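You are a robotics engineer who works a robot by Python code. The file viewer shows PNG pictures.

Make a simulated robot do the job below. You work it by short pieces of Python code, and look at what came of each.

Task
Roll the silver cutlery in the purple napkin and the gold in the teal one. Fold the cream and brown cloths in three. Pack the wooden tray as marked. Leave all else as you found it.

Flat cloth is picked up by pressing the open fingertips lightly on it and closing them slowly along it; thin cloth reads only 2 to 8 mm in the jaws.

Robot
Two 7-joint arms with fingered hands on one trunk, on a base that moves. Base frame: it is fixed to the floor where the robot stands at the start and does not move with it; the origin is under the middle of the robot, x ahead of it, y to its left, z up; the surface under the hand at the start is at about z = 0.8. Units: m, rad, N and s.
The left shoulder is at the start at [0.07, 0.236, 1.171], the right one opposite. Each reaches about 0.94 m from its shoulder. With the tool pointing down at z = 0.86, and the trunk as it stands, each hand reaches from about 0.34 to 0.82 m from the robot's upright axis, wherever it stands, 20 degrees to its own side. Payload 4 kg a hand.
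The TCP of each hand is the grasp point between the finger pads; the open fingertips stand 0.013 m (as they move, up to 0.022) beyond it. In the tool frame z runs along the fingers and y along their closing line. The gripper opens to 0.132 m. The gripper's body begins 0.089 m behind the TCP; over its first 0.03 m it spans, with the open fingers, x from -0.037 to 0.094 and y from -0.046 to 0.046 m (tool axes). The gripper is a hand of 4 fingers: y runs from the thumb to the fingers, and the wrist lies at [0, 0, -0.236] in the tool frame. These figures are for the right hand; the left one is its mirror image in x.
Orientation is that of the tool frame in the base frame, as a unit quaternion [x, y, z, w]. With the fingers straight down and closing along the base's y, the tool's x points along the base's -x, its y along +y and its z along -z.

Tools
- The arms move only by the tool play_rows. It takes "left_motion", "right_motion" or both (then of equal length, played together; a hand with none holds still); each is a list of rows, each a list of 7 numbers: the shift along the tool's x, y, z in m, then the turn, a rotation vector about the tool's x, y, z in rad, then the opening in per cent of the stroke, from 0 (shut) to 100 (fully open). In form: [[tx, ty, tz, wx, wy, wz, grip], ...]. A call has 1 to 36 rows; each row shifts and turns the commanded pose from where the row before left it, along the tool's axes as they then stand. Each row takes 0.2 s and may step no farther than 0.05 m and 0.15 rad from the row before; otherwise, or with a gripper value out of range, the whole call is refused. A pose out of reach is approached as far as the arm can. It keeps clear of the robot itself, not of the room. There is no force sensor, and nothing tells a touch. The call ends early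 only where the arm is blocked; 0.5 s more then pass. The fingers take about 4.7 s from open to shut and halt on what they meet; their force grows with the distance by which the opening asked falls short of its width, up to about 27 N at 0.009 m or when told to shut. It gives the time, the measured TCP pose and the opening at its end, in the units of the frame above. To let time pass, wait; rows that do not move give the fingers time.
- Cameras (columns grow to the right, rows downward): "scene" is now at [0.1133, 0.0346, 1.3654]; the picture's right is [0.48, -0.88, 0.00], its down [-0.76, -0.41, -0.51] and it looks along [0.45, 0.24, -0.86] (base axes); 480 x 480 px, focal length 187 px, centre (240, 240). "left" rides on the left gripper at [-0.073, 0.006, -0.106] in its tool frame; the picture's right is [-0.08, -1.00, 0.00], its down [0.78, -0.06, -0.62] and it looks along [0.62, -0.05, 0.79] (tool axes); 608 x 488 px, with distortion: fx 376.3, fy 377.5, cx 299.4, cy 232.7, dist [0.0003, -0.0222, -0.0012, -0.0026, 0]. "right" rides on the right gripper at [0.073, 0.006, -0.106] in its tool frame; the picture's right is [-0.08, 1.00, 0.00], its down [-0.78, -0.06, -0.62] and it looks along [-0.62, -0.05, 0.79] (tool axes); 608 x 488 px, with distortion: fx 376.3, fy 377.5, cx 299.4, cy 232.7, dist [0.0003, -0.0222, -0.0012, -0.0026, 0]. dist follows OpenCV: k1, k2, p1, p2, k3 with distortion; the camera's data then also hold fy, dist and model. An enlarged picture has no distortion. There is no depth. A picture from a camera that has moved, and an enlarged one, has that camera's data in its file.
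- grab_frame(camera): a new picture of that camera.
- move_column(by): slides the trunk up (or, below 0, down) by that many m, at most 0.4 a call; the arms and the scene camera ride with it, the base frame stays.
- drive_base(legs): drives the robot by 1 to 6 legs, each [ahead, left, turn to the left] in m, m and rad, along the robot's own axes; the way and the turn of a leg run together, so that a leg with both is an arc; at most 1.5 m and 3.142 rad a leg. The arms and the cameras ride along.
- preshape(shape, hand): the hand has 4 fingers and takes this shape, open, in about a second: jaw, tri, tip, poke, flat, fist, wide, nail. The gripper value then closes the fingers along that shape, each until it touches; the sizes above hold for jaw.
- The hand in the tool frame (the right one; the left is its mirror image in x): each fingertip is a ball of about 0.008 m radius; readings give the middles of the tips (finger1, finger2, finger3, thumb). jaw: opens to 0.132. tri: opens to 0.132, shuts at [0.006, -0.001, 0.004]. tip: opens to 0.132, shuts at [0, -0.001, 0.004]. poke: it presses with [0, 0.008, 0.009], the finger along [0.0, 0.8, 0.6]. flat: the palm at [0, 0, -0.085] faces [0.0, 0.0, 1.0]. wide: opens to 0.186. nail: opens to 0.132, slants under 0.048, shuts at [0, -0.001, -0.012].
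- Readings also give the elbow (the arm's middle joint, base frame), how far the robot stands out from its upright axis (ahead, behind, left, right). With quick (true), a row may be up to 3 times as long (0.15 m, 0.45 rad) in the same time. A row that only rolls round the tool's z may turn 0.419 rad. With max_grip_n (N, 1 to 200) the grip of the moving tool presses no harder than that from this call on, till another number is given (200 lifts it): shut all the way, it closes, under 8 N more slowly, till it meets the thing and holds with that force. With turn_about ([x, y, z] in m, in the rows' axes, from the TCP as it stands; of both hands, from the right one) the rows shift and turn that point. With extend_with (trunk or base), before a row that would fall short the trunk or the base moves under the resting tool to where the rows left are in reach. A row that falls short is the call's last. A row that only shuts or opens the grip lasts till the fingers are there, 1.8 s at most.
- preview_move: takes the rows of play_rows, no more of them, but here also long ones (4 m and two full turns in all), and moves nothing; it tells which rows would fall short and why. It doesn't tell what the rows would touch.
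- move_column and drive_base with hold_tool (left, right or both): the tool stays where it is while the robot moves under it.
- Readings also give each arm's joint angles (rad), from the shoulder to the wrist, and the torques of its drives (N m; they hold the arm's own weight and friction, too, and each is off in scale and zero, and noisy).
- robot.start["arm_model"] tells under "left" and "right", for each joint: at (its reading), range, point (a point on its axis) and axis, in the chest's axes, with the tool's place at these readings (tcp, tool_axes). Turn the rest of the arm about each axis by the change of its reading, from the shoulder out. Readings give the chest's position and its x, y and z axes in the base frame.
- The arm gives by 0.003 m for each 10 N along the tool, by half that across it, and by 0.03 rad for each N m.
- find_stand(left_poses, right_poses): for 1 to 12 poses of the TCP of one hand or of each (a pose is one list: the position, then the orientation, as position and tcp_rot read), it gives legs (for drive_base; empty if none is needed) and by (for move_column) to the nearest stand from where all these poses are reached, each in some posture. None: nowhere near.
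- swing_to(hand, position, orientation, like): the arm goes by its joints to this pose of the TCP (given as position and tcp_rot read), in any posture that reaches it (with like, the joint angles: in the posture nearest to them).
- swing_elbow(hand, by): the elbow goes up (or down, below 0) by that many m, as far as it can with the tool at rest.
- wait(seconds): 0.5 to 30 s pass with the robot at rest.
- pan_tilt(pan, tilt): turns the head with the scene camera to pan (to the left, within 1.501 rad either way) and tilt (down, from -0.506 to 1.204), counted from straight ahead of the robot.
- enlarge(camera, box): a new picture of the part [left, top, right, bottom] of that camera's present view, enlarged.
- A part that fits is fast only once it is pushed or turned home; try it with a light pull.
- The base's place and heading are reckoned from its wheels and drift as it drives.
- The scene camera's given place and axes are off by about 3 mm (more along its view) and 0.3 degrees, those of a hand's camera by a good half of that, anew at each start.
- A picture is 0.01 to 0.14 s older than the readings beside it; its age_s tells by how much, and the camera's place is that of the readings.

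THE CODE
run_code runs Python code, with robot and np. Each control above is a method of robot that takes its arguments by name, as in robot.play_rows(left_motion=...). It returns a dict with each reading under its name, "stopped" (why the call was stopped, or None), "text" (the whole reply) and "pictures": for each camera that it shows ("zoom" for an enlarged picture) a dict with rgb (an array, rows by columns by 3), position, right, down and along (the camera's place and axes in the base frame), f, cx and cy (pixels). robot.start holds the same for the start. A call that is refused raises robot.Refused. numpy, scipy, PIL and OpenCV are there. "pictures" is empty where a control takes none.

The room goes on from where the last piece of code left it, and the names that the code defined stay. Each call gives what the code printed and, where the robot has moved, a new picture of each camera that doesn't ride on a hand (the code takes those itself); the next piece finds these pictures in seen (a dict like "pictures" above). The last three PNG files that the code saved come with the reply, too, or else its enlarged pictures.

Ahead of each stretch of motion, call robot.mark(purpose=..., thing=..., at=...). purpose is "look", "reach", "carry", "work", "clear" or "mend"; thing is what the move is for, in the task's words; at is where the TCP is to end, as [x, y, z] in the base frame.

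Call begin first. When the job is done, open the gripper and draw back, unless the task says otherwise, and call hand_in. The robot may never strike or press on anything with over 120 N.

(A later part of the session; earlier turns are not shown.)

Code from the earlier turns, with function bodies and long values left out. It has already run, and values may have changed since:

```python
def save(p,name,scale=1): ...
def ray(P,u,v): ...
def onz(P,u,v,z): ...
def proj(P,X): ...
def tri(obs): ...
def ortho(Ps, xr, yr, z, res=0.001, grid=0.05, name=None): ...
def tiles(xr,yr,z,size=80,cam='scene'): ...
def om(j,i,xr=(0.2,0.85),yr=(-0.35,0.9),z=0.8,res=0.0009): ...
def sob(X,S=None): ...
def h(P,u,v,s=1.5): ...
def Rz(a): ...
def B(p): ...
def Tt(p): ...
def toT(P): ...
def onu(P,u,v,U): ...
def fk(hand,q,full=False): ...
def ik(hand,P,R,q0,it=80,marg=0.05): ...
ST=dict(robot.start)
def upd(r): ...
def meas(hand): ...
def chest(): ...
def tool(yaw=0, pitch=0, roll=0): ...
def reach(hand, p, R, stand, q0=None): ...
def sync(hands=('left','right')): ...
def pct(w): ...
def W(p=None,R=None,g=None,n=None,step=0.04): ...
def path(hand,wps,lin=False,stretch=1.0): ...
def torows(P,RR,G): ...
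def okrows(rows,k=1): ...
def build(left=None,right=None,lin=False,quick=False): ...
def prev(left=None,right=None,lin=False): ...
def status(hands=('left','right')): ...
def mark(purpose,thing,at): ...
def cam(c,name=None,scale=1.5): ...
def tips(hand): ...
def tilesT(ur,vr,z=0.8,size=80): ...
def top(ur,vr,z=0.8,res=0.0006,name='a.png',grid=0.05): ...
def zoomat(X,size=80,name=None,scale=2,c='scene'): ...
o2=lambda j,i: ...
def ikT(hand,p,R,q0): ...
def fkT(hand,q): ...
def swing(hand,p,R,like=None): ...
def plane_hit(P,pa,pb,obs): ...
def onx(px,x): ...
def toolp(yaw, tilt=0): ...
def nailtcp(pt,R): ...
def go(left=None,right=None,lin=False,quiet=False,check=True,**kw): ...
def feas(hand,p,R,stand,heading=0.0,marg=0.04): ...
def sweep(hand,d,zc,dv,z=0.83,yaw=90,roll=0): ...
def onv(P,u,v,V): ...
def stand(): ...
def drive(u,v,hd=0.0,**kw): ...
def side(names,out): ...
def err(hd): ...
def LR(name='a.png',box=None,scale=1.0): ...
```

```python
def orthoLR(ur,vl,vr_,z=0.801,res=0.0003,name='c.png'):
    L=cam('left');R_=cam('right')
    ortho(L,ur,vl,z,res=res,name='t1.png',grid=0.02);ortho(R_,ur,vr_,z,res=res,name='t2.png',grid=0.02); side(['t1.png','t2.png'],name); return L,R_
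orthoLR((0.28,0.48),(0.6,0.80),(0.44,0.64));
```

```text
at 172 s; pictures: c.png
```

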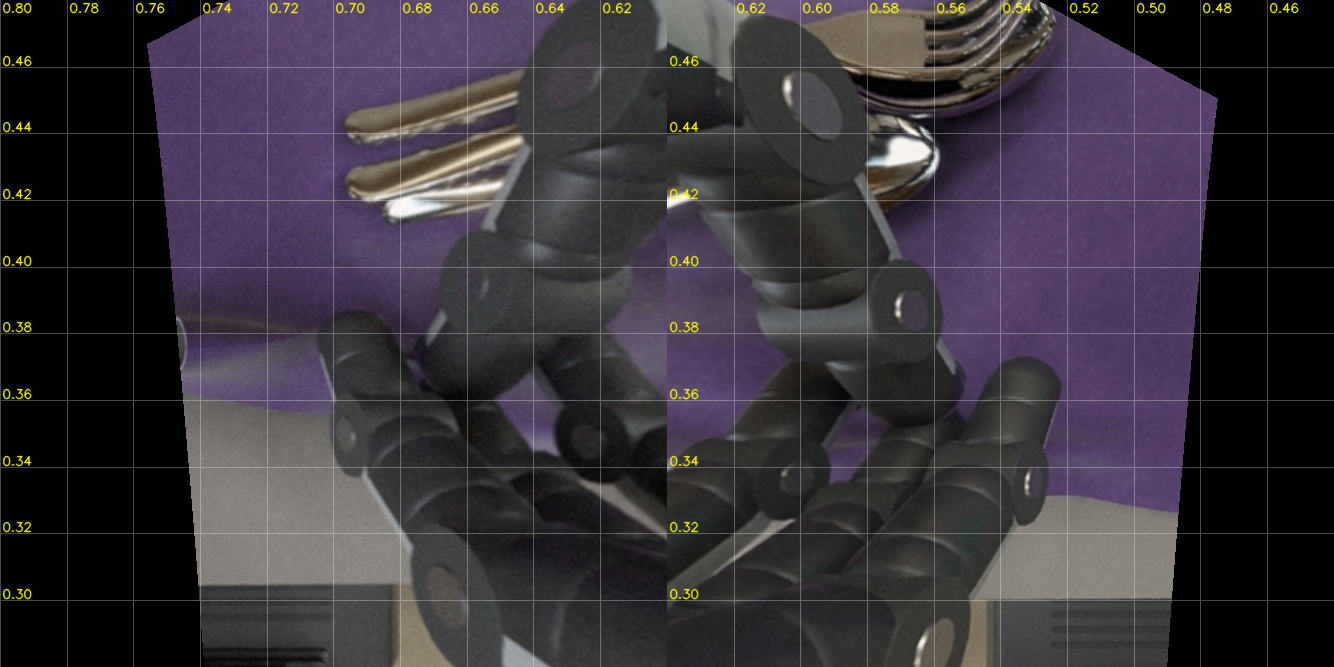

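```python
mark('mend','purple napkin',[0.369,0.535,0.812])
R=tool(90,-2.2)
go(right=[W([0.369,0.535,0.826],R,pct(0.046),n=9),W([0.369,0.535,0.8102],n=3)],max_grip_n=200)
print(tips('right').round(4))
go(right=[W([0.369,0.535,0.8094],g=pct(0.008),n=11)])
print(tips('right').round(4))
save(toT(robot.enlarge(camera='right',box=[160,80,440,300])['pictures']['zoom']),'a.png',1.2)
go(right=[W(g=0,n=3),W(n=3)],max_grip_n=15)
print(ST['right_fingertips'])
go(right=[W([0.378,0.538,0.838],tool(90,-5),n=4)])
LR('b.png',None,1.2);zoomat(meas('right')[0]+[0,0.0,-0.015],170,'c.png',1.6,c='left');
```

```text
right p [0.3687 0.5341 0.8134] err mm [-0.3 -0.9  3.2] rot [ 0.  -0.2 -0.1] w 0.0454 q [ 1.49  0.38 -2.01  1.97 -1.16 -0.21 -0.02] elb [0.38 0.28 1.24]
[[0.3373 0.5106 0.8095]
 [0.3371 0.5348 0.8084]
 [0.3378 0.5568 0.8088]
 [0.4011 0.5339 0.8094]]
right p [0.367  0.5353 0.8109] err mm [-2.   0.3  1.5] rot [0.2 0.6 0. ] w 0.0066 q [ 1.48  0.38 -2.01  1.96 -1.16 -0.2  -0.03] elb [0.38 0.28 1.24]
[[0.3588 0.5125 0.8086]
 [0.3547 0.5348 0.8078]
 [0.3597 0.5579 0.8085]
 [0.3712 0.5355 0.8109]]
right p [0.3671 0.5353 0.8118] err mm [-1.9  0.3  2.4] rot [0.3 0.5 0. ] w 0.0017 q [ 1.48  0.38 -2.01  1.96 -1.16 -0.2  -0.03] elb [0.38 0.28 1.24]
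[[0.0234, 0.0026, 0.0041], [0.0003, 0.012, 0.0048], [-0.0233, 0.002, 0.0041], [0.0003, 0.0002, -0.0012]]
right p [0.3774 0.5374 0.8371] err mm [-0.6 -0.6 -0.9] rot [ 0.3  0.2 -0.1] w 0.0 q [ 1.53  0.38 -1.96  1.94 -1.2  -0.09 -0.04] elb [0.39 0.28 1.26]
at 181 s; pictures: scene, a.png, b.png, c.png
```

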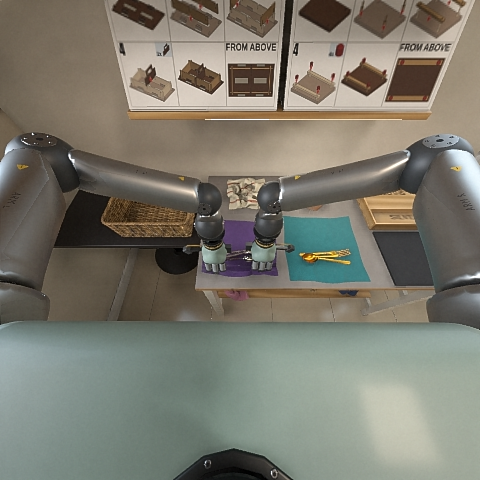

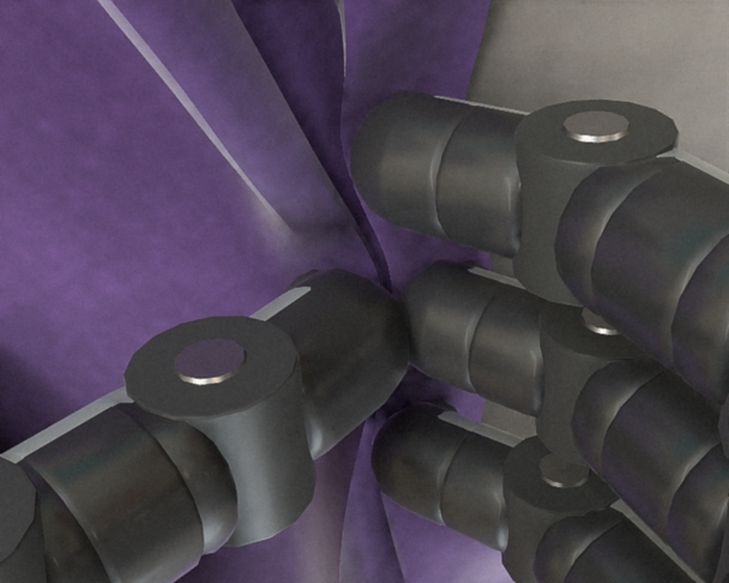

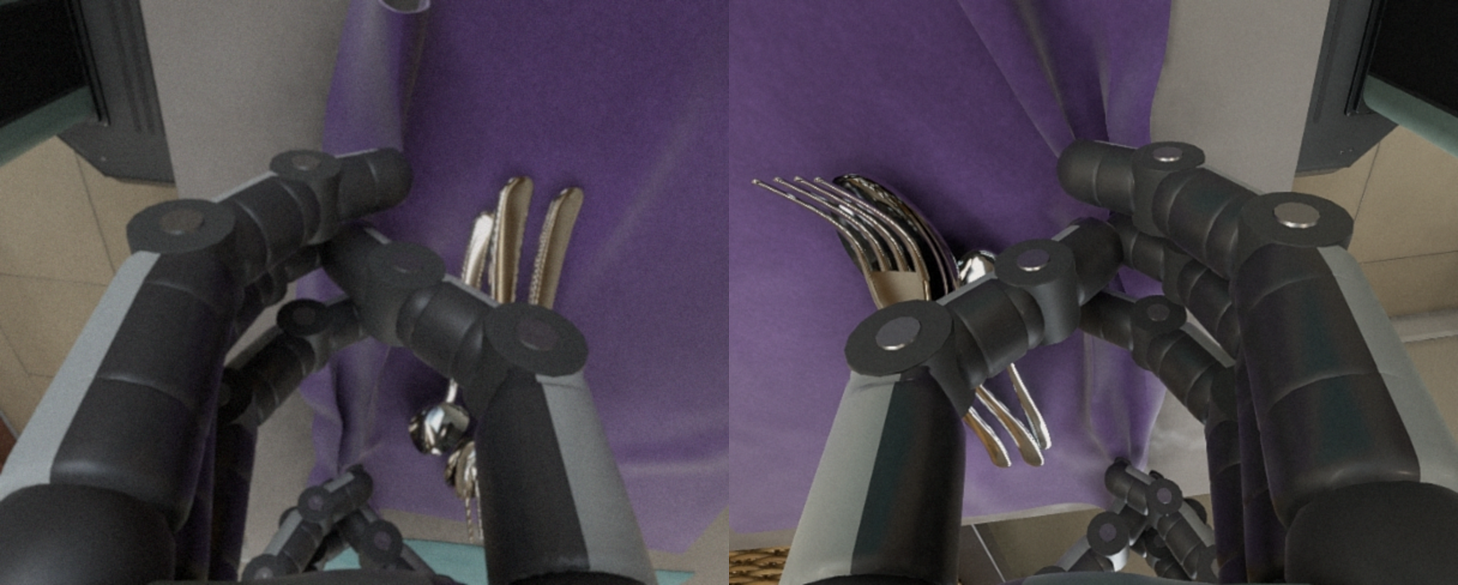

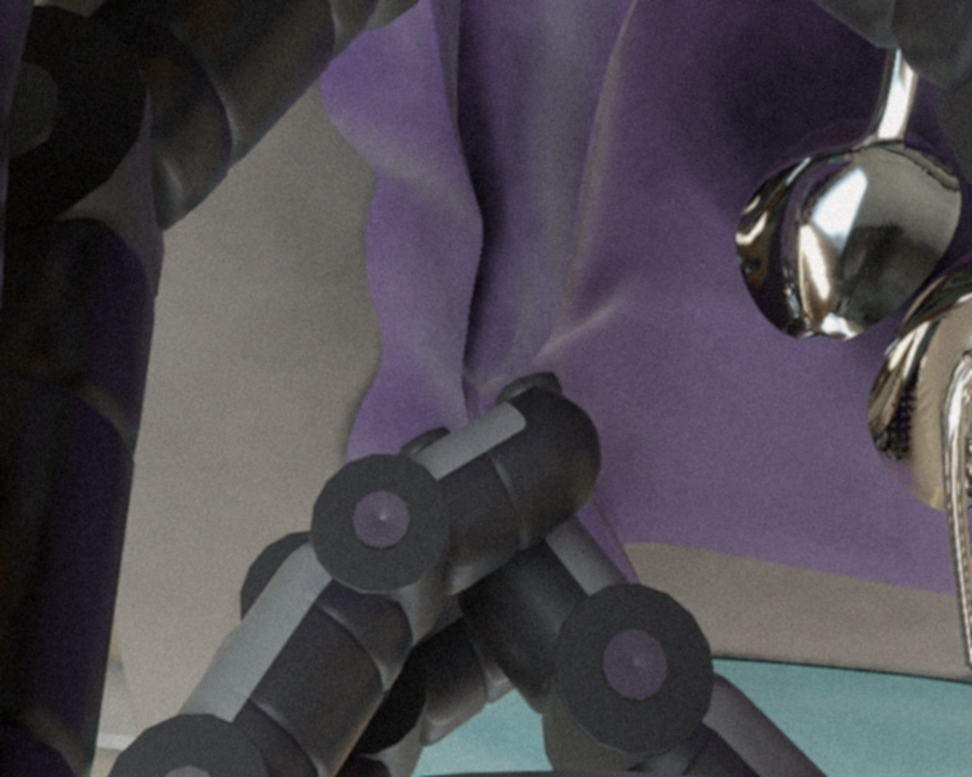

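```python
ZR=toT(robot.enlarge(camera='right',box=[180,20,420,260])['pictures']['zoom']); save(ZR,'a.png',1.5)
ZL=zoomat(meas('right')[0]+[0,0.0,-0.015],170,None,1.6,c='left')
ZS=zoomat([0.38,0.54,0.82],70,'b.png')
print(tips('right').round(4))
for z in (0.805,0.815,0.825): 
    X=onz(*h(ZL,470,385,1.6),z); print(X.round(3),np.array(proj(ZR,X))*1.5)
```

```text
[[0.3761 0.5146 0.8353]
 [0.3665 0.5381 0.8316]
 [0.3772 0.5606 0.836 ]
 [0.3773 0.5371 0.8383]]
[0.375 0.507 0.805] [431.13905387 203.50290345]
[0.375 0.525 0.815] [448.01523118 381.57056375]
[0.375 0.543 0.825] [464.12329264 551.53350991]
at 181 s; pictures: a.png, b.png
```

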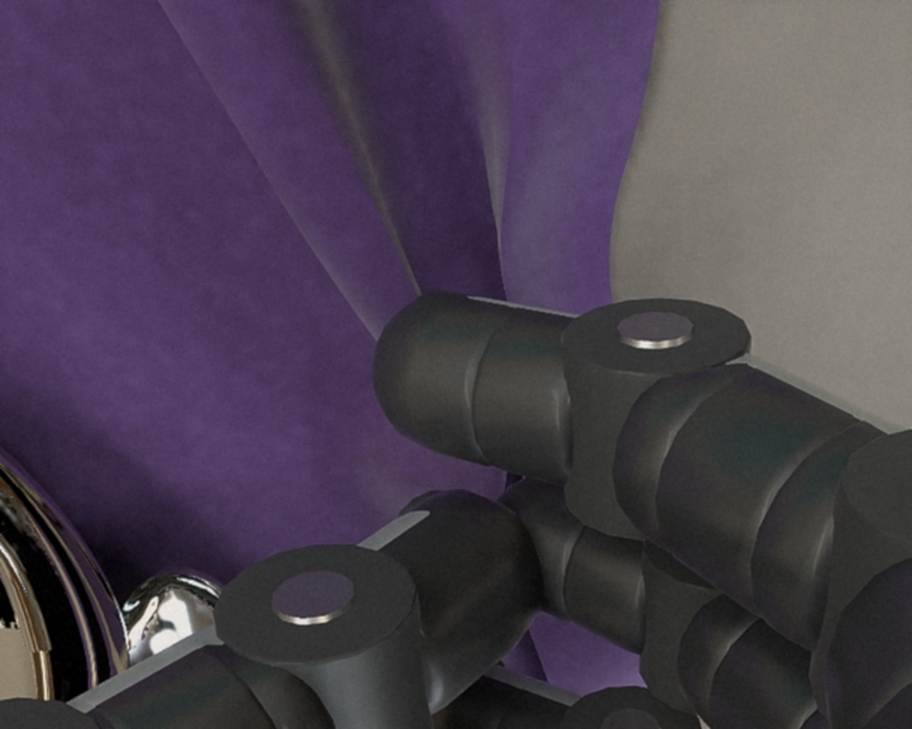

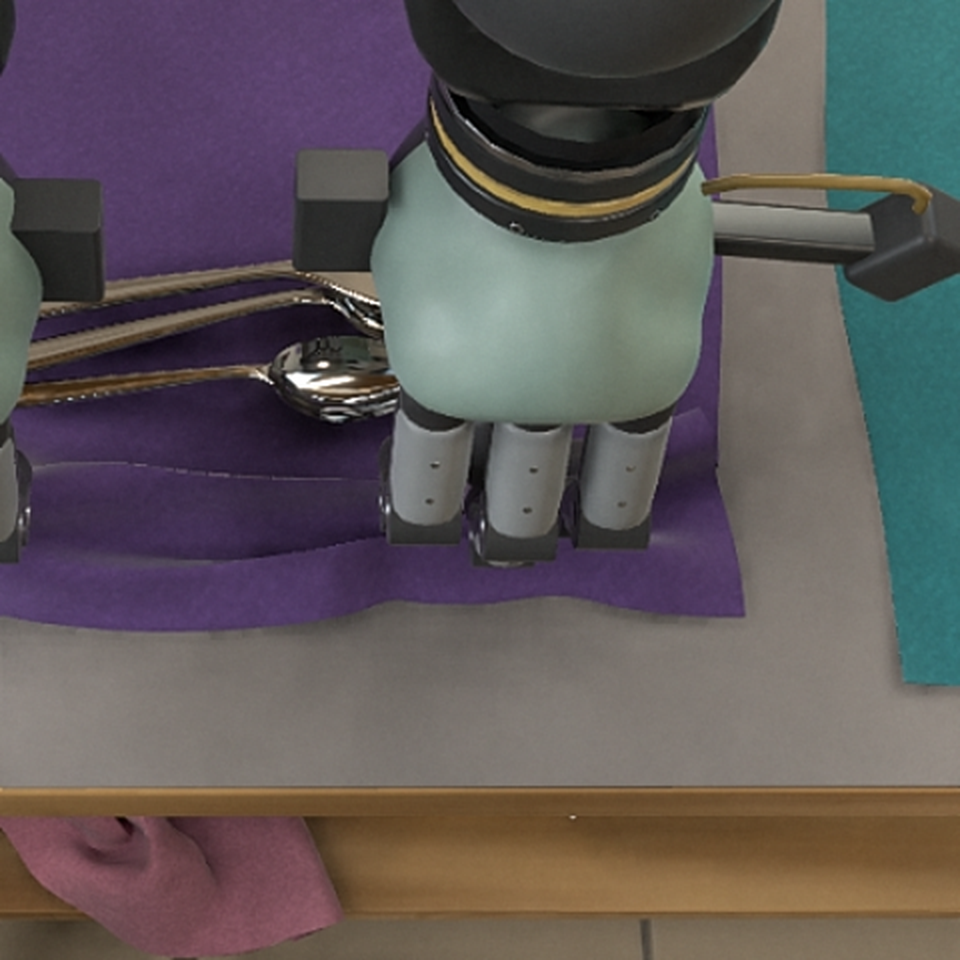

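```python
mark('work','purple napkin',[0.48,0.615,0.83])
def both(wps,dl=0.003,vl=0.69,vr=0.538,dz=0.003):
    # wps: (u,z,pitch,g,n) for the right hand; the left gets its told offsets
    l=[W([u+dl,vl,z+dz],tool(90,p),g,n) for u,z,p,g,n in wps]; r=[W([u,vr,z],tool(90,p),g,n) for u,z,p,g,n in wps]
    return dict(left=l,right=r)
go(**both([(0.405,0.865,-15,None,5),(0.455,0.866,-27,None,6)]))
LR('a.png',None,1.2); zoomat([0.43,0.615,0.82],130,'b.png');
```

```text
left p [0.4587 0.6891 0.8689] err mm [ 0.7 -0.9 -0.1] rot [-0.2  0.1  0. ] w 0.0 q [ 1.63  0.13 -2.14  1.27 -1.26  0.64 -0.48] elb [0.4  0.87 1.29]
right p [0.4545 0.5374 0.8651] err mm [-0.5 -0.6 -0.9] rot [-0.1  0.1  0.2] w 0.0 q [ 1.61  0.14 -2.11  1.27 -1.29  0.61 -0.5 ] elb [0.4  0.36 1.28]
at 185 s; pictures: scene, a.png, b.png
```

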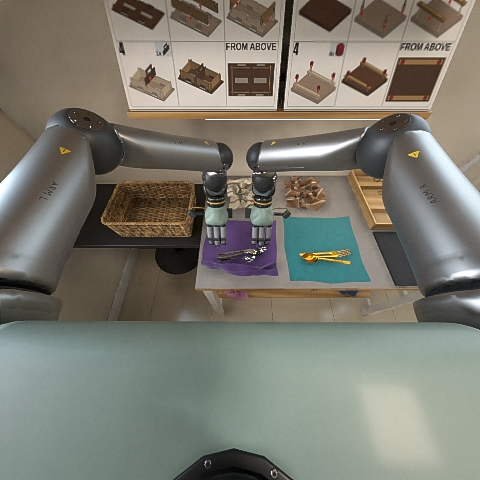

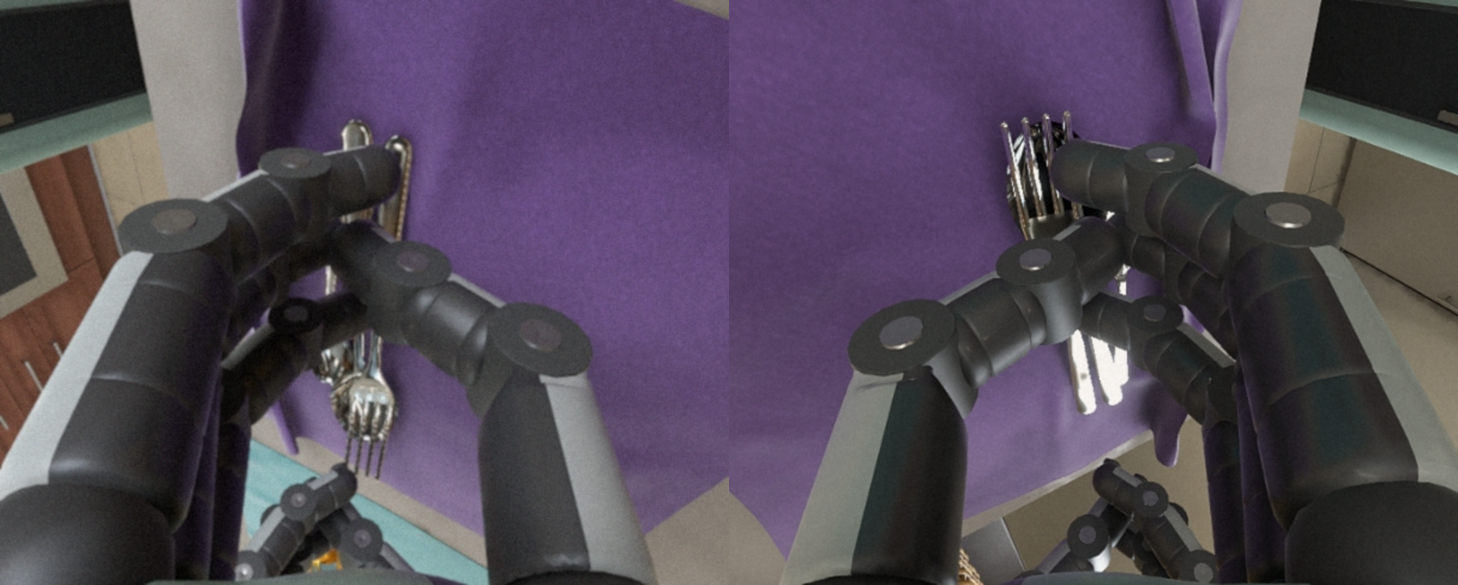

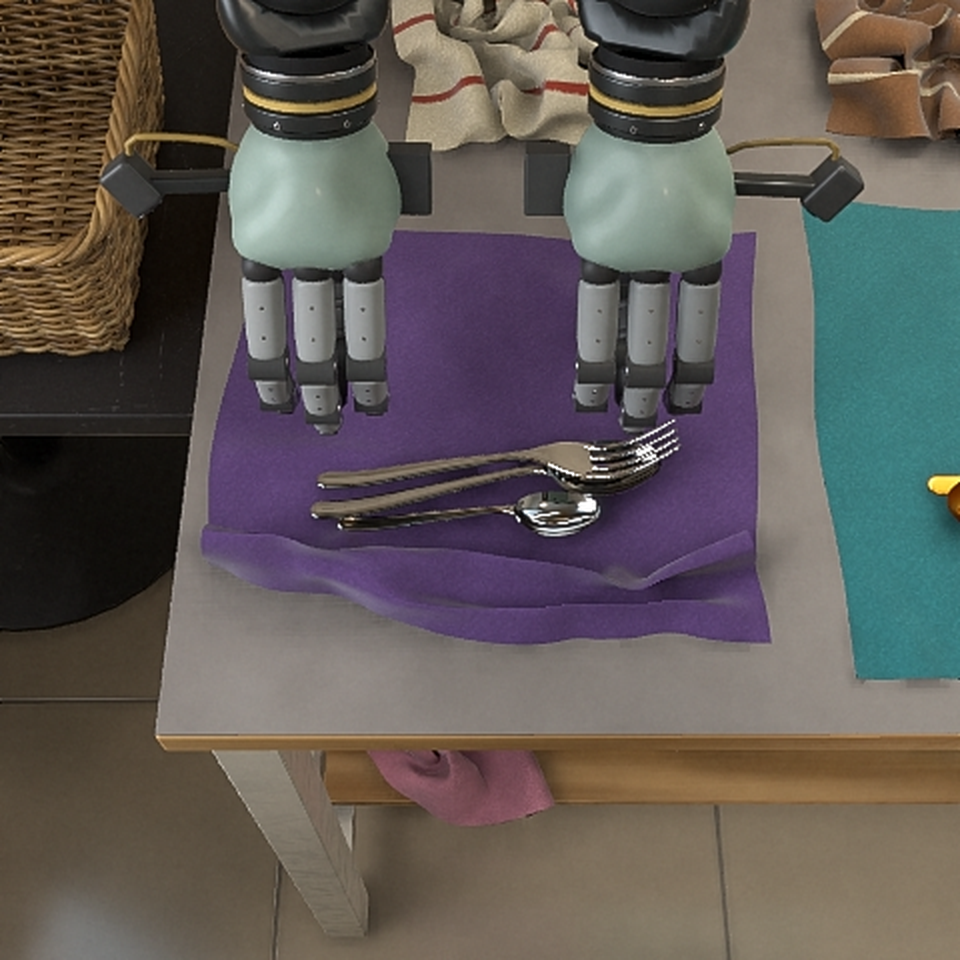

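```python
ZL=toT(robot.enlarge(camera='left',box=[100,0,400,240])['pictures']['zoom']); save(ZL,'t1.png',1.2)
ZR=toT(robot.enlarge(camera='right',box=[208,0,508,240])['pictures']['zoom']); save(ZR,'t2.png',1.2); side(['t1.png','t2.png'],'a.png')
ZL2=toT(robot.enlarge(camera='left',box=[190,260,340,400])['pictures']['zoom']); save(ZL2,'t1.png',1.2)
ZR2=toT(robot.enlarge(camera='right',box=[270,270,420,410])['pictures']['zoom']); save(ZR2,'t2.png',1.2); side(['t1.png','t2.png'],'b.png')
Ps=top((0.29,0.52),(0.44,0.79),0.81,res=0.0003,name='c.png',grid=0.02)
```

```text
at 189 s; pictures: a.png, b.png, c.png
```

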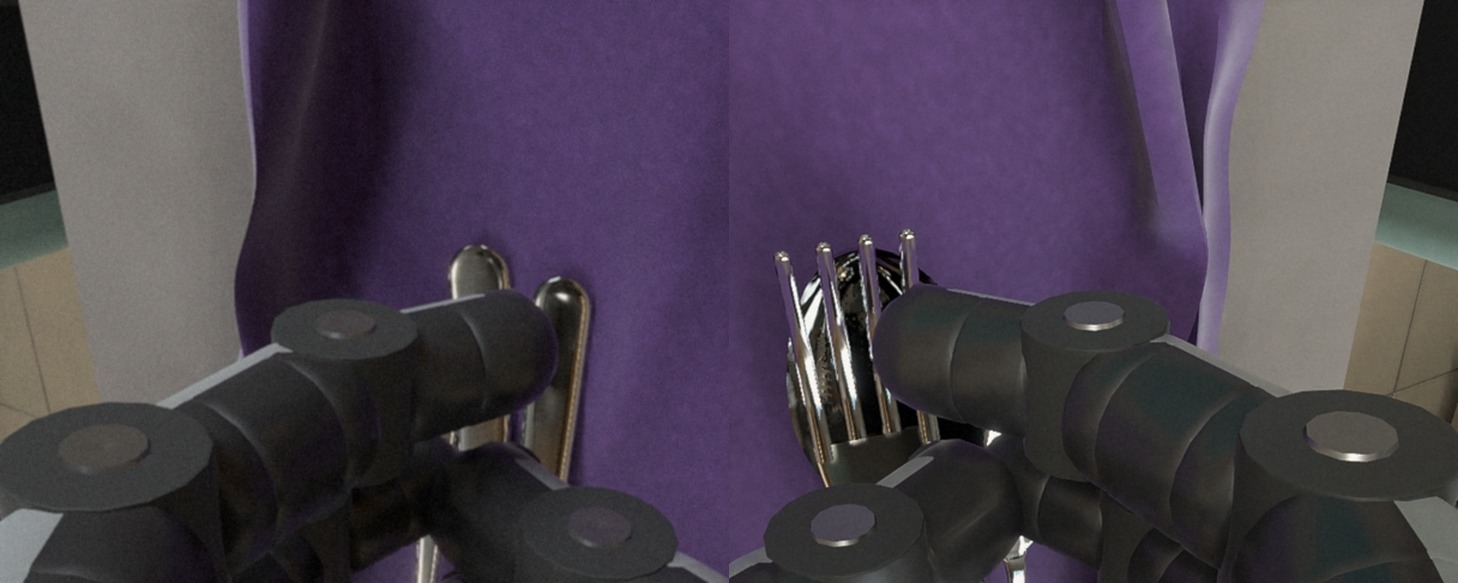

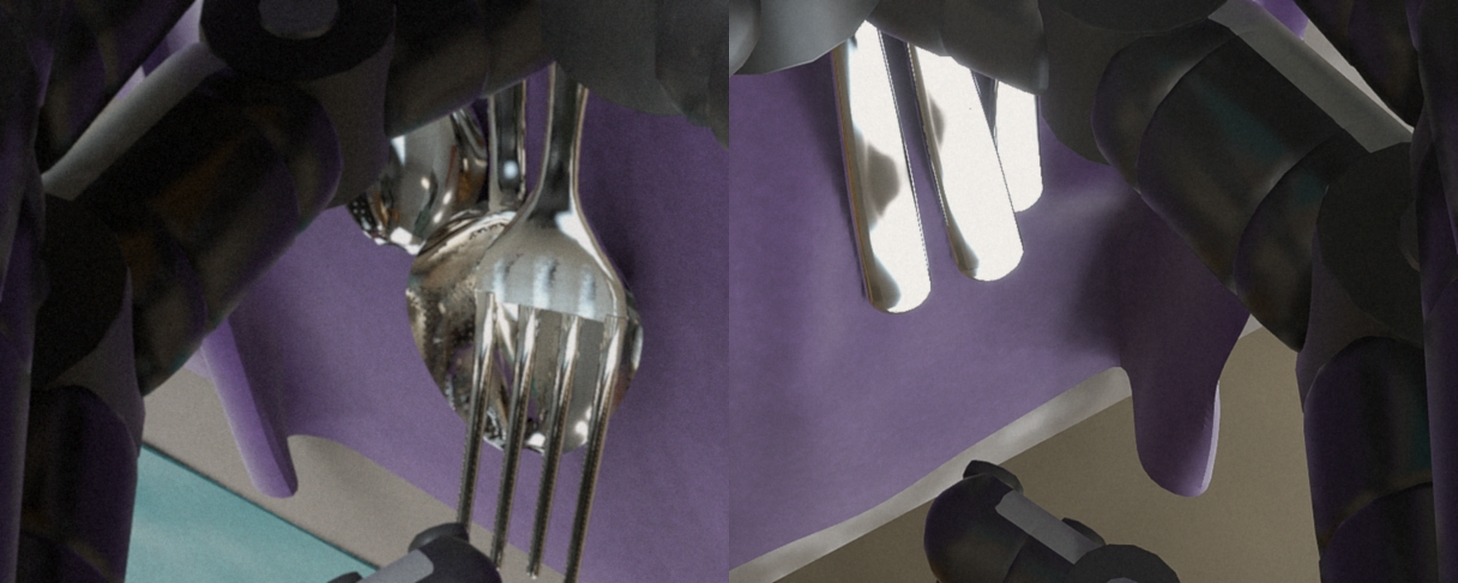

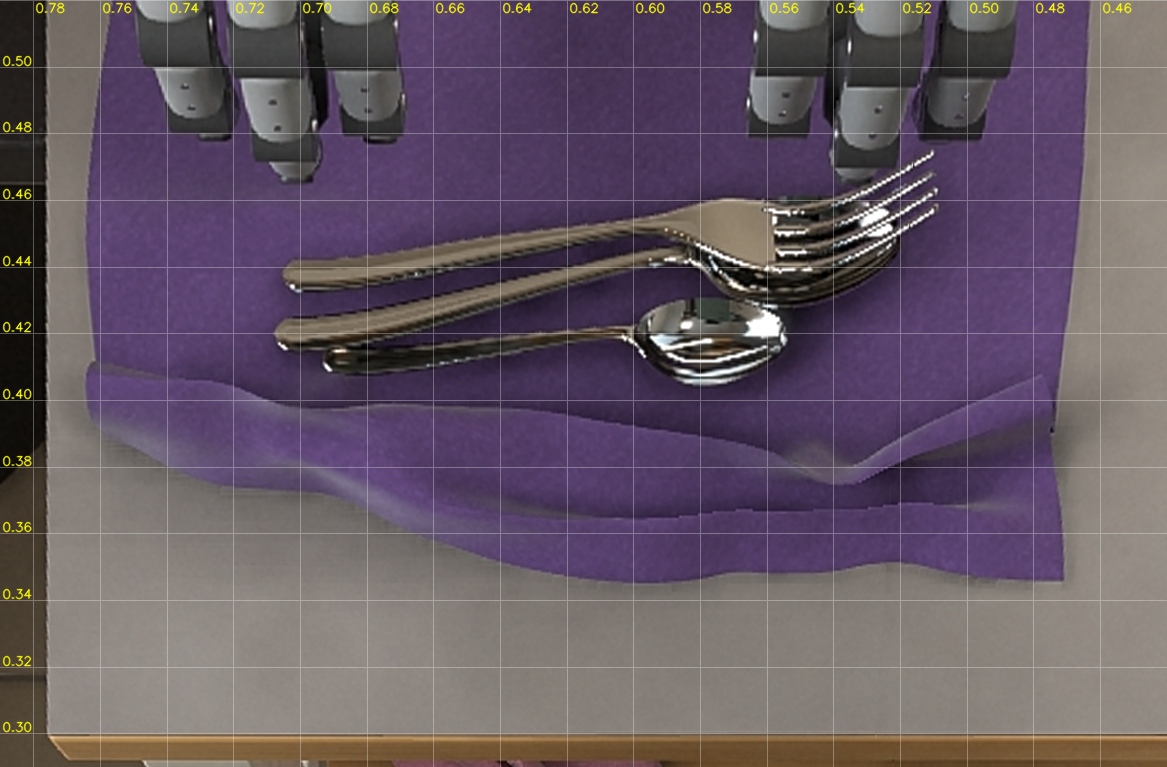

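```python
S=Ps[0]
o3=lambda j,i: np.array([0.52-i*0.0003,0.79-j*0.0003,0.81])
print('left end',tri([sob(o3(92,365),S),h(ZR2,1180-729,495,1.2)]))
print('right end',tri([sob(o3(1040,378),S),h(ZL2,285,497,1.2)]))
mark('mend','purple napkin',[0.38,0.615,0.815])
R=tool(90,-2)
go(left=[W([0.42,0.705,0.872],tool(90,-14),pct(0.02),n=4),W([0.384,0.722,0.858],R,pct(0.04),n=5)],right=[W([0.42,0.525,0.87],tool(90,-14),pct(0.02),n=4),W([0.374,0.508,0.856],R,pct(0.048),n=6)],max_grip_n=200)
LR('a.png',None,1.2);
orthoLR((0.30,0.46),(0.62,0.80),(0.43,0.61),z=0.812);
```

```text
left end (array([0.39763157, 0.7557819 , 0.83311145]), [0.0025115950336678755, 0.0025115950336680845])
right end (array([0.40428827, 0.47851171, 0.8252897 ]), [0.004680999879972217, 0.0046809998799720535])
left p [0.3839 0.7213 0.8585] err mm [-0.1 -0.7  0.5] rot [0.2 0.2 0.1] w 0.0383 q [ 1.66  0.44 -2.06  2.06 -1.13 -0.1  -0.  ] elb [0.38 0.97 1.3 ]
right p [0.3729 0.5075 0.8549] err mm [-1.1 -0.5 -1.1] rot [ 0.3  0.3 -0.1] w 0.0401 q [ 1.65  0.45 -2.06  2.08 -1.13 -0.12  0.01] elb [0.38 0.25 1.29]
at 192 s; pictures: scene, a.png, c.png
```

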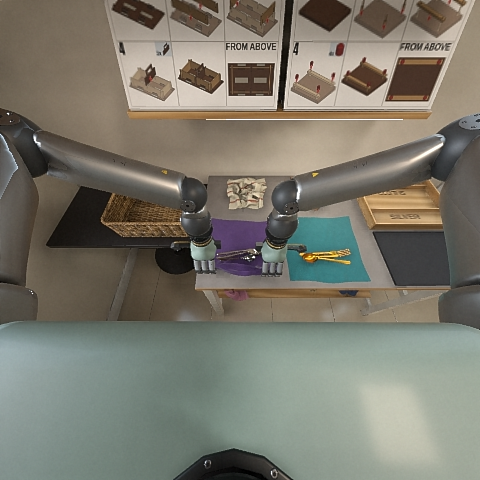

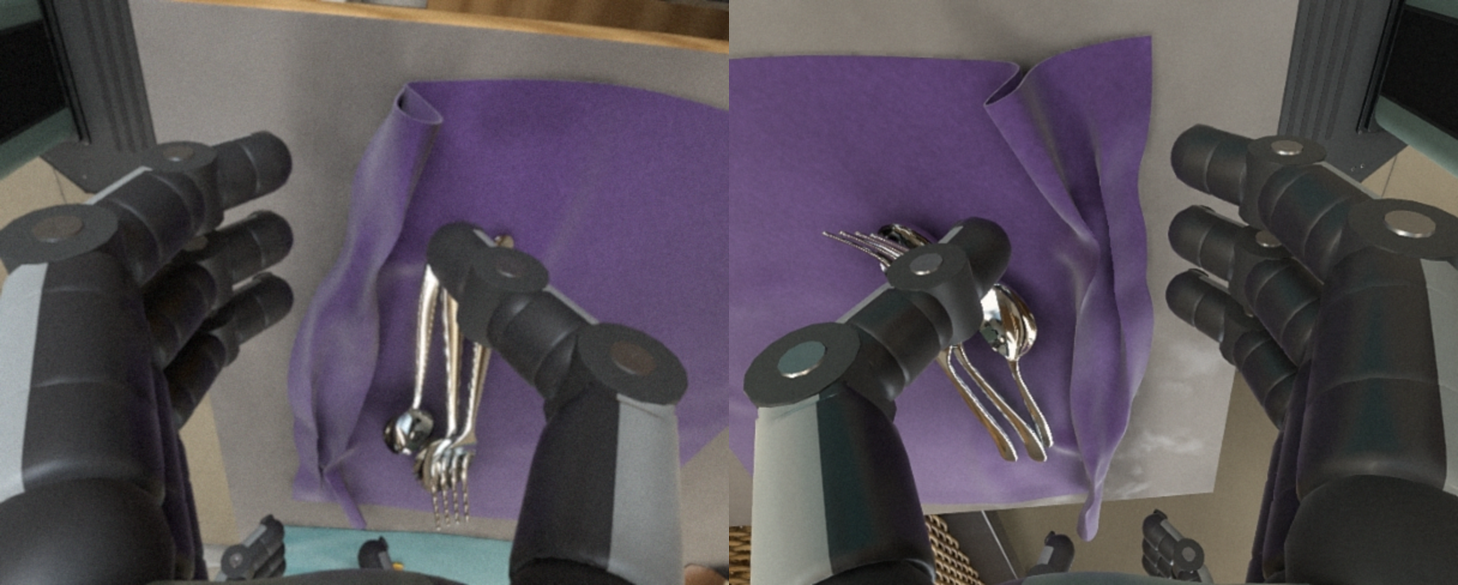

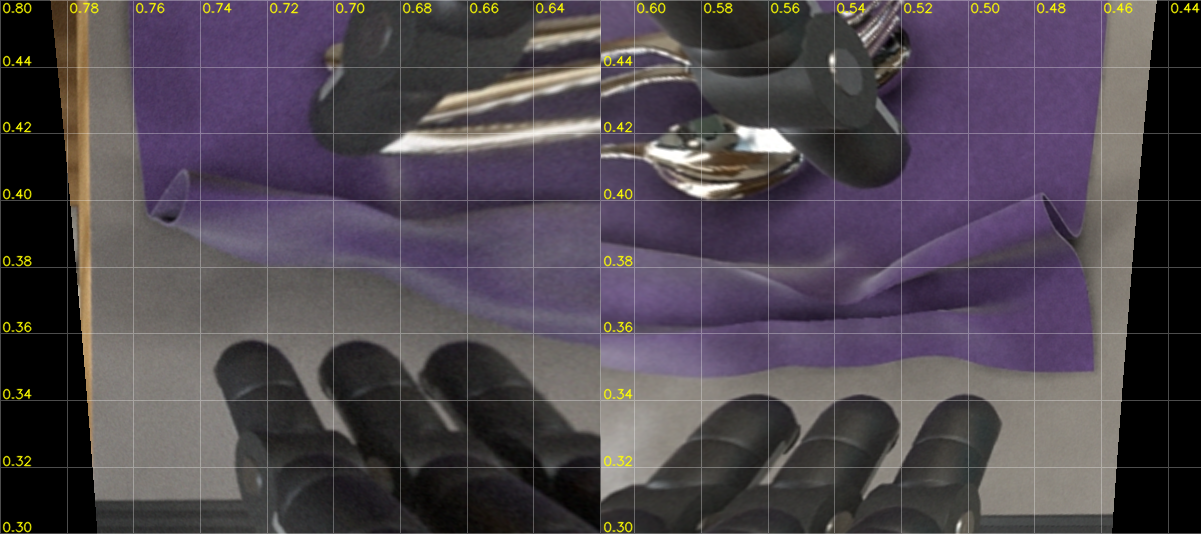

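```python
R=tool(90,-1.5)
go(left=[W([0.391,0.724,0.83],R,pct(0.038),n=2),W([0.391,0.724,0.8172],n=2)],right=[W([0.377,0.502,0.828],R,pct(0.042),n=2),W([0.377,0.502,0.8148],n=2)])
go(left=[W(g=0,n=8),W(n=3)],right=[W(g=0,n=8),W(n=3)],max_grip_n=20)
print(ST['left_fingertips'],ST['right_fingertips'])
LR('b.png',[160,60,440,300],1.2);
```

```text
left p [0.3912 0.7234 0.8176] err mm [ 0.2 -0.6  0.4] rot [0.2 0.  0.1] w 0.0374 q [ 1.59  0.42 -2.12  1.97 -1.06 -0.16 -0.07] elb [0.38 0.97 1.27]
right p [0.3761 0.5013 0.8135] err mm [-0.9 -0.7 -1.3] rot [0.3 0.  0. ] w 0.0412 q [ 1.56  0.44 -2.11  2.01 -1.07 -0.2  -0.07] elb [0.38 0.25 1.26]
left p [0.3912 0.7229 0.8177] err mm [ 0.2 -1.1  0.5] rot [0.2 0.  0.2] w 0.0 q [ 1.59  0.42 -2.12  1.97 -1.06 -0.16 -0.07] elb [0.38 0.97 1.27]
right p [0.3762 0.5016 0.8139] err mm [-0.8 -0.4 -0.9] rot [0.3 0.  0. ] w 0.0025 q [ 1.56  0.44 -2.11  2.01 -1.07 -0.2  -0.07] elb [0.38 0.25 1.26]
[[-0.0229, -0.0028, 0.0007], [0.0003, 0.014, 0.0063], [0.023, 0.0009, 0.0028], [-0.0003, -0.0008, 0.0001]] [[0.0222, -0.0003, 0.0009], [-0.0005, 0.0132, 0.0057], [-0.023, 0.0015, 0.0028], [-0.0005, -0.0016, -0.0013]]
at 198 s; pictures: scene, b.png
```

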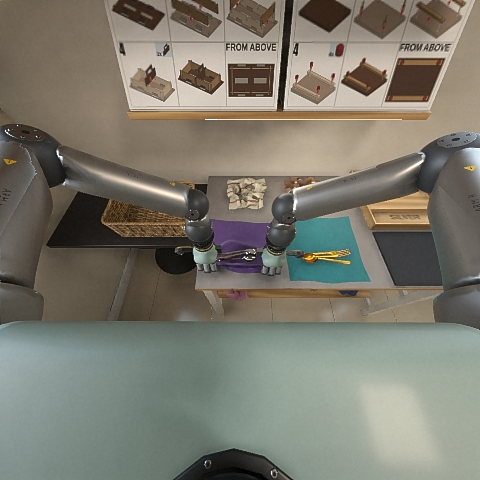

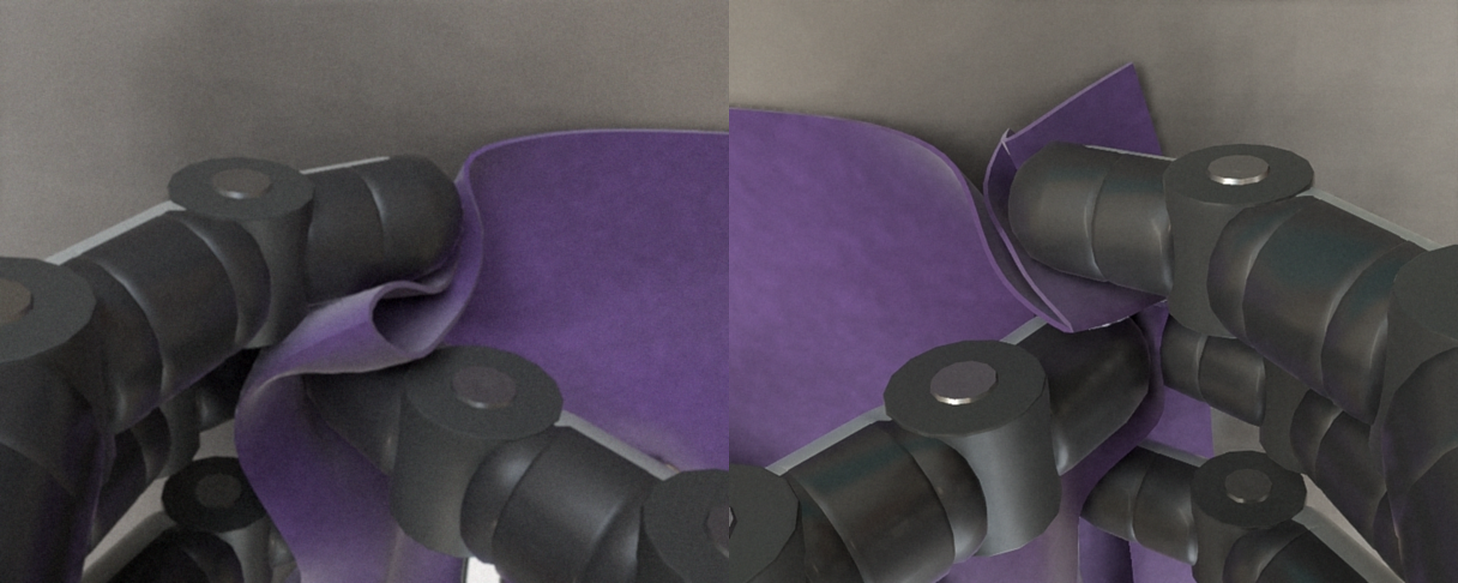

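```python
mark('work','purple napkin',[0.48,0.615,0.83])
kw=dict(dl=0.008,vl=0.724,vr=0.502)
go(**both([(0.385,0.85,-5,None,4),(0.415,0.876,-14,None,4),(0.455,0.872,-24,None,5)],**kw))
LR('a.png',None,1.2); zoomat([0.43,0.615,0.82],130,'b.png');
```

```text
left p [0.4635 0.7229 0.8749] err mm [ 0.5 -1.1 -0.1] rot [ 0.1  0.  -0.2] w 0.0 q [ 1.66  0.24 -2.12  1.38 -1.26  0.55 -0.48] elb [0.4  0.91 1.3 ]
right p [0.455  0.5015 0.8704] err mm [-0.  -0.5 -1.6] rot [ 0.2 -0.1 -0. ] w 0.001 q [ 1.65  0.26 -2.1   1.41 -1.25  0.53 -0.47] elb [0.4  0.31 1.29]
at 201 s; pictures: scene, a.png, b.png
```

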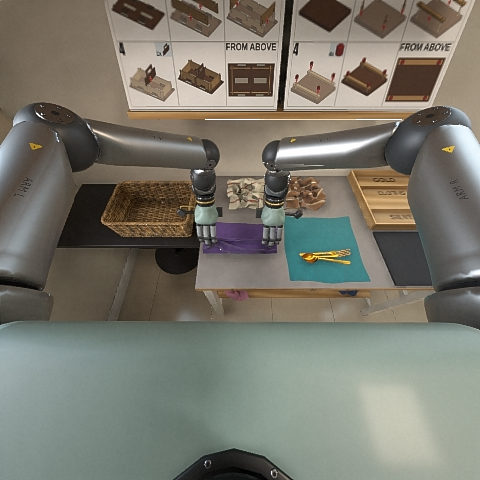

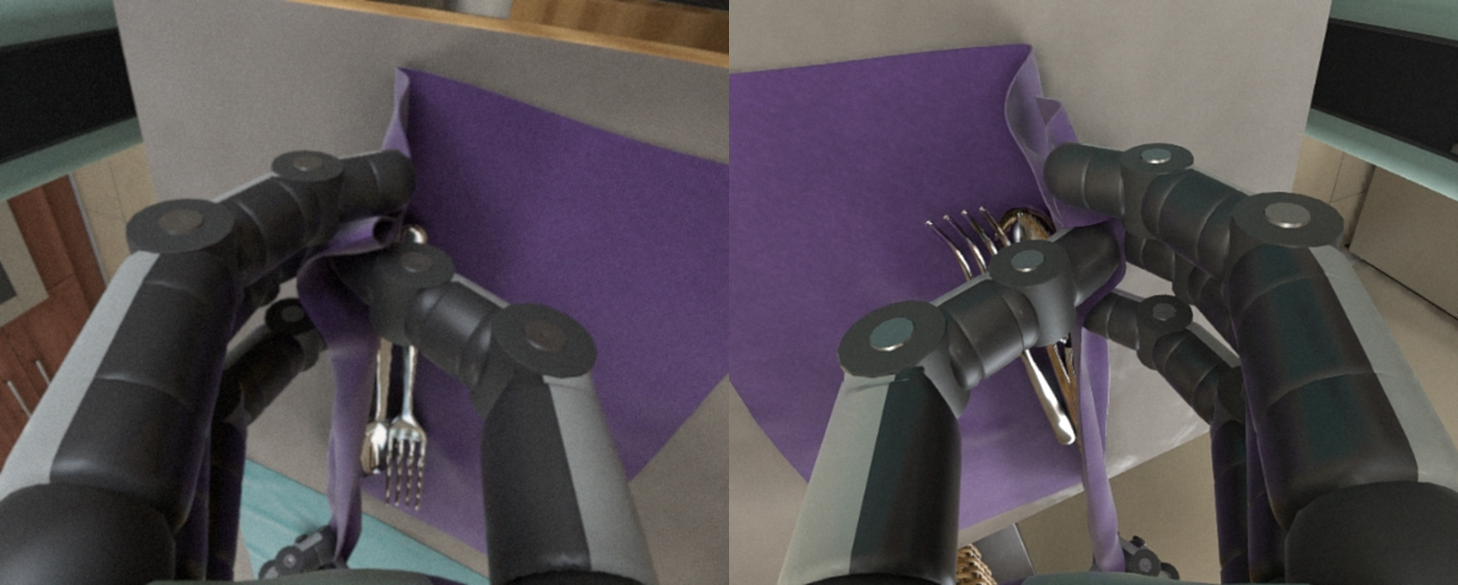

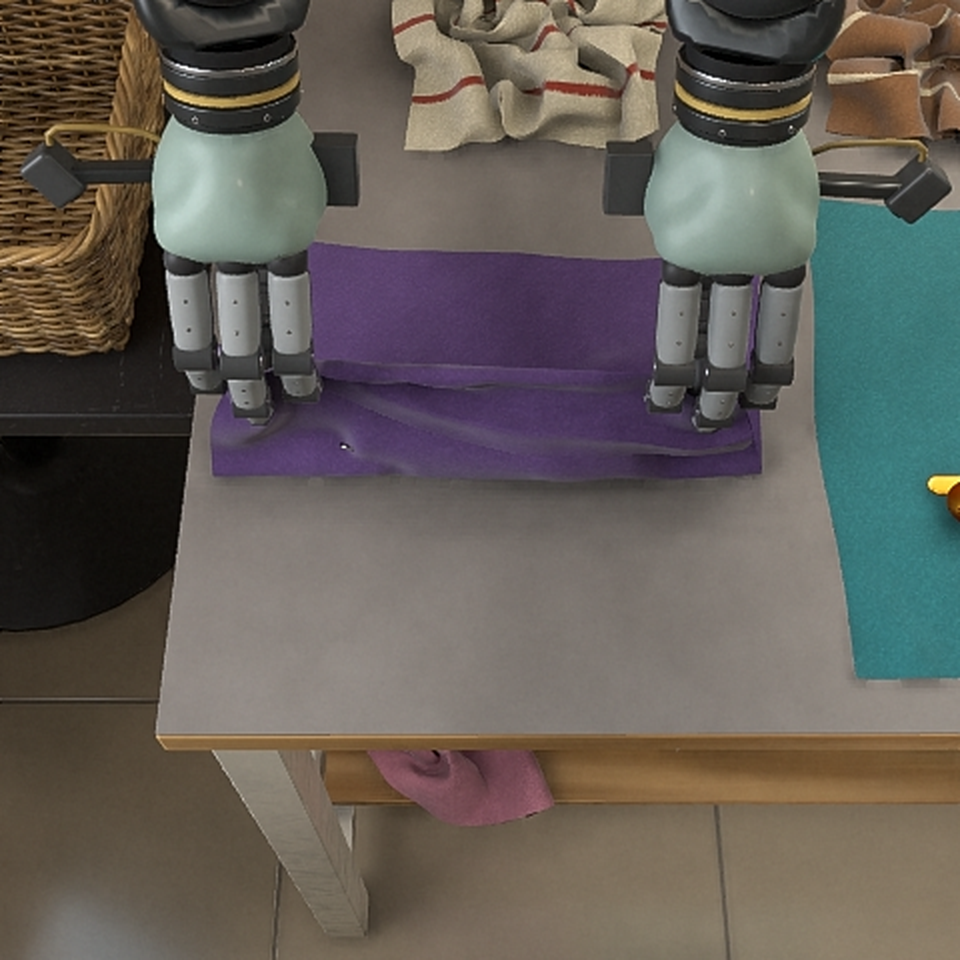

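```python
orthoLR((0.40,0.64),(0.50,0.78),(0.45,0.73),z=0.812,res=0.0004,name='c.png');
zoomat([0.45,0.68,0.82],40,'b.png');
```

```text
at 201 s; pictures: c.png, b.png
```

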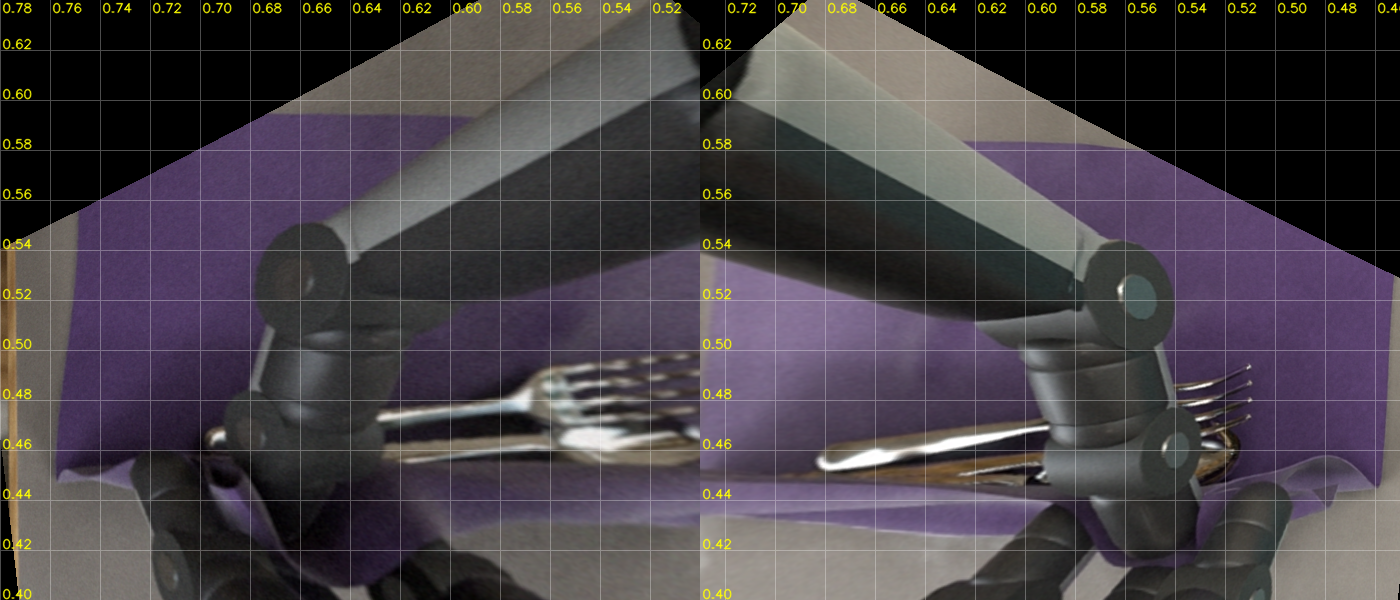

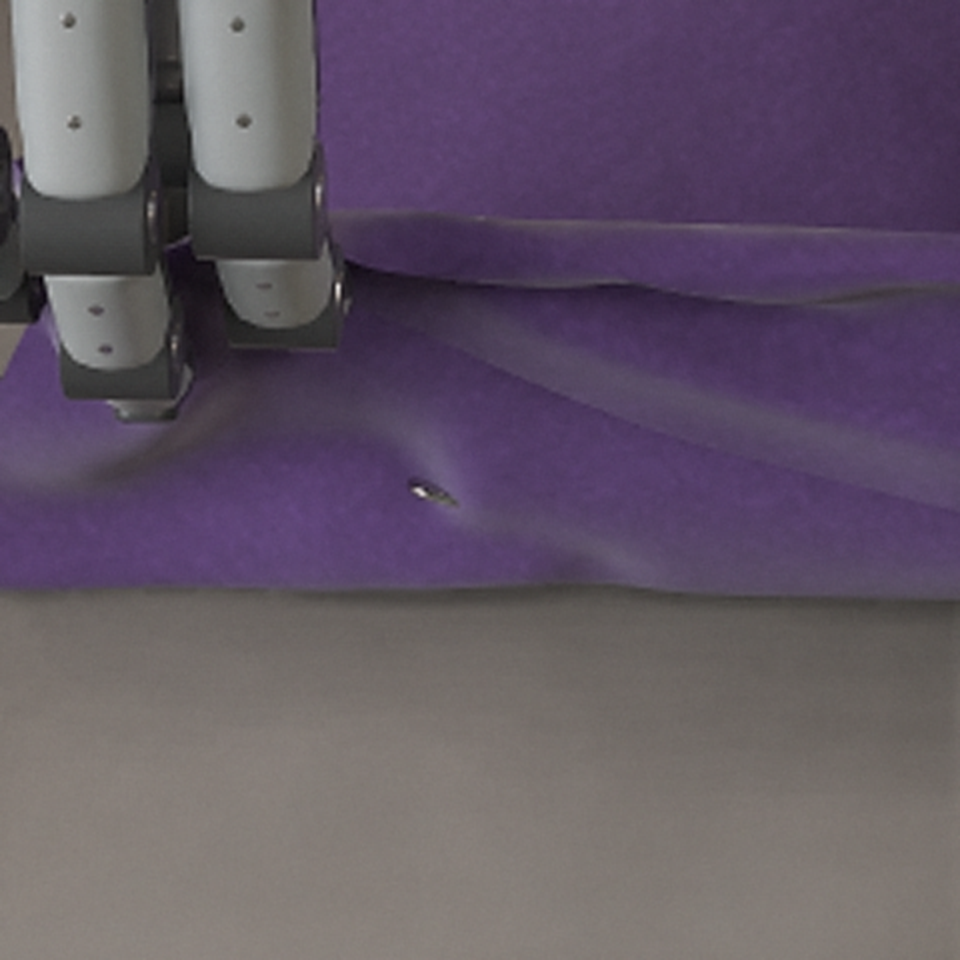

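```python
Rl=tool(90,-25)
go(left=[W([0.492,0.724,0.858],Rl,n=4),W([0.500,0.724,0.826],n=4),W([0.492,0.724,0.820],n=2)],
   right=[W([0.503,0.502,0.856],tool(90,-23),n=4),W([0.516,0.502,0.824],n=4),W([0.510,0.502,0.817],n=2)])
LR('a.png',None,1.2); zoomat([0.47,0.615,0.82],120,'b.png');
```

```text
left p [0.493  0.7231 0.8205] err mm [ 1.  -0.9  0.5] rot [ 0.1  0.2 -0.3] w 0.0 q [ 1.54  0.1  -2.22  1.06 -1.23  0.65 -0.64] elb [0.4  0.86 1.25]
right p [0.5108 0.5023 0.8159] err mm [ 0.8  0.3 -1.1] rot [0.4 0.2 0.1] w 0.001 q [ 1.53  0.08 -2.24  0.99 -1.22  0.65 -0.67] elb [0.4  0.37 1.25]
at 203 s; pictures: scene, a.png, b.png
```

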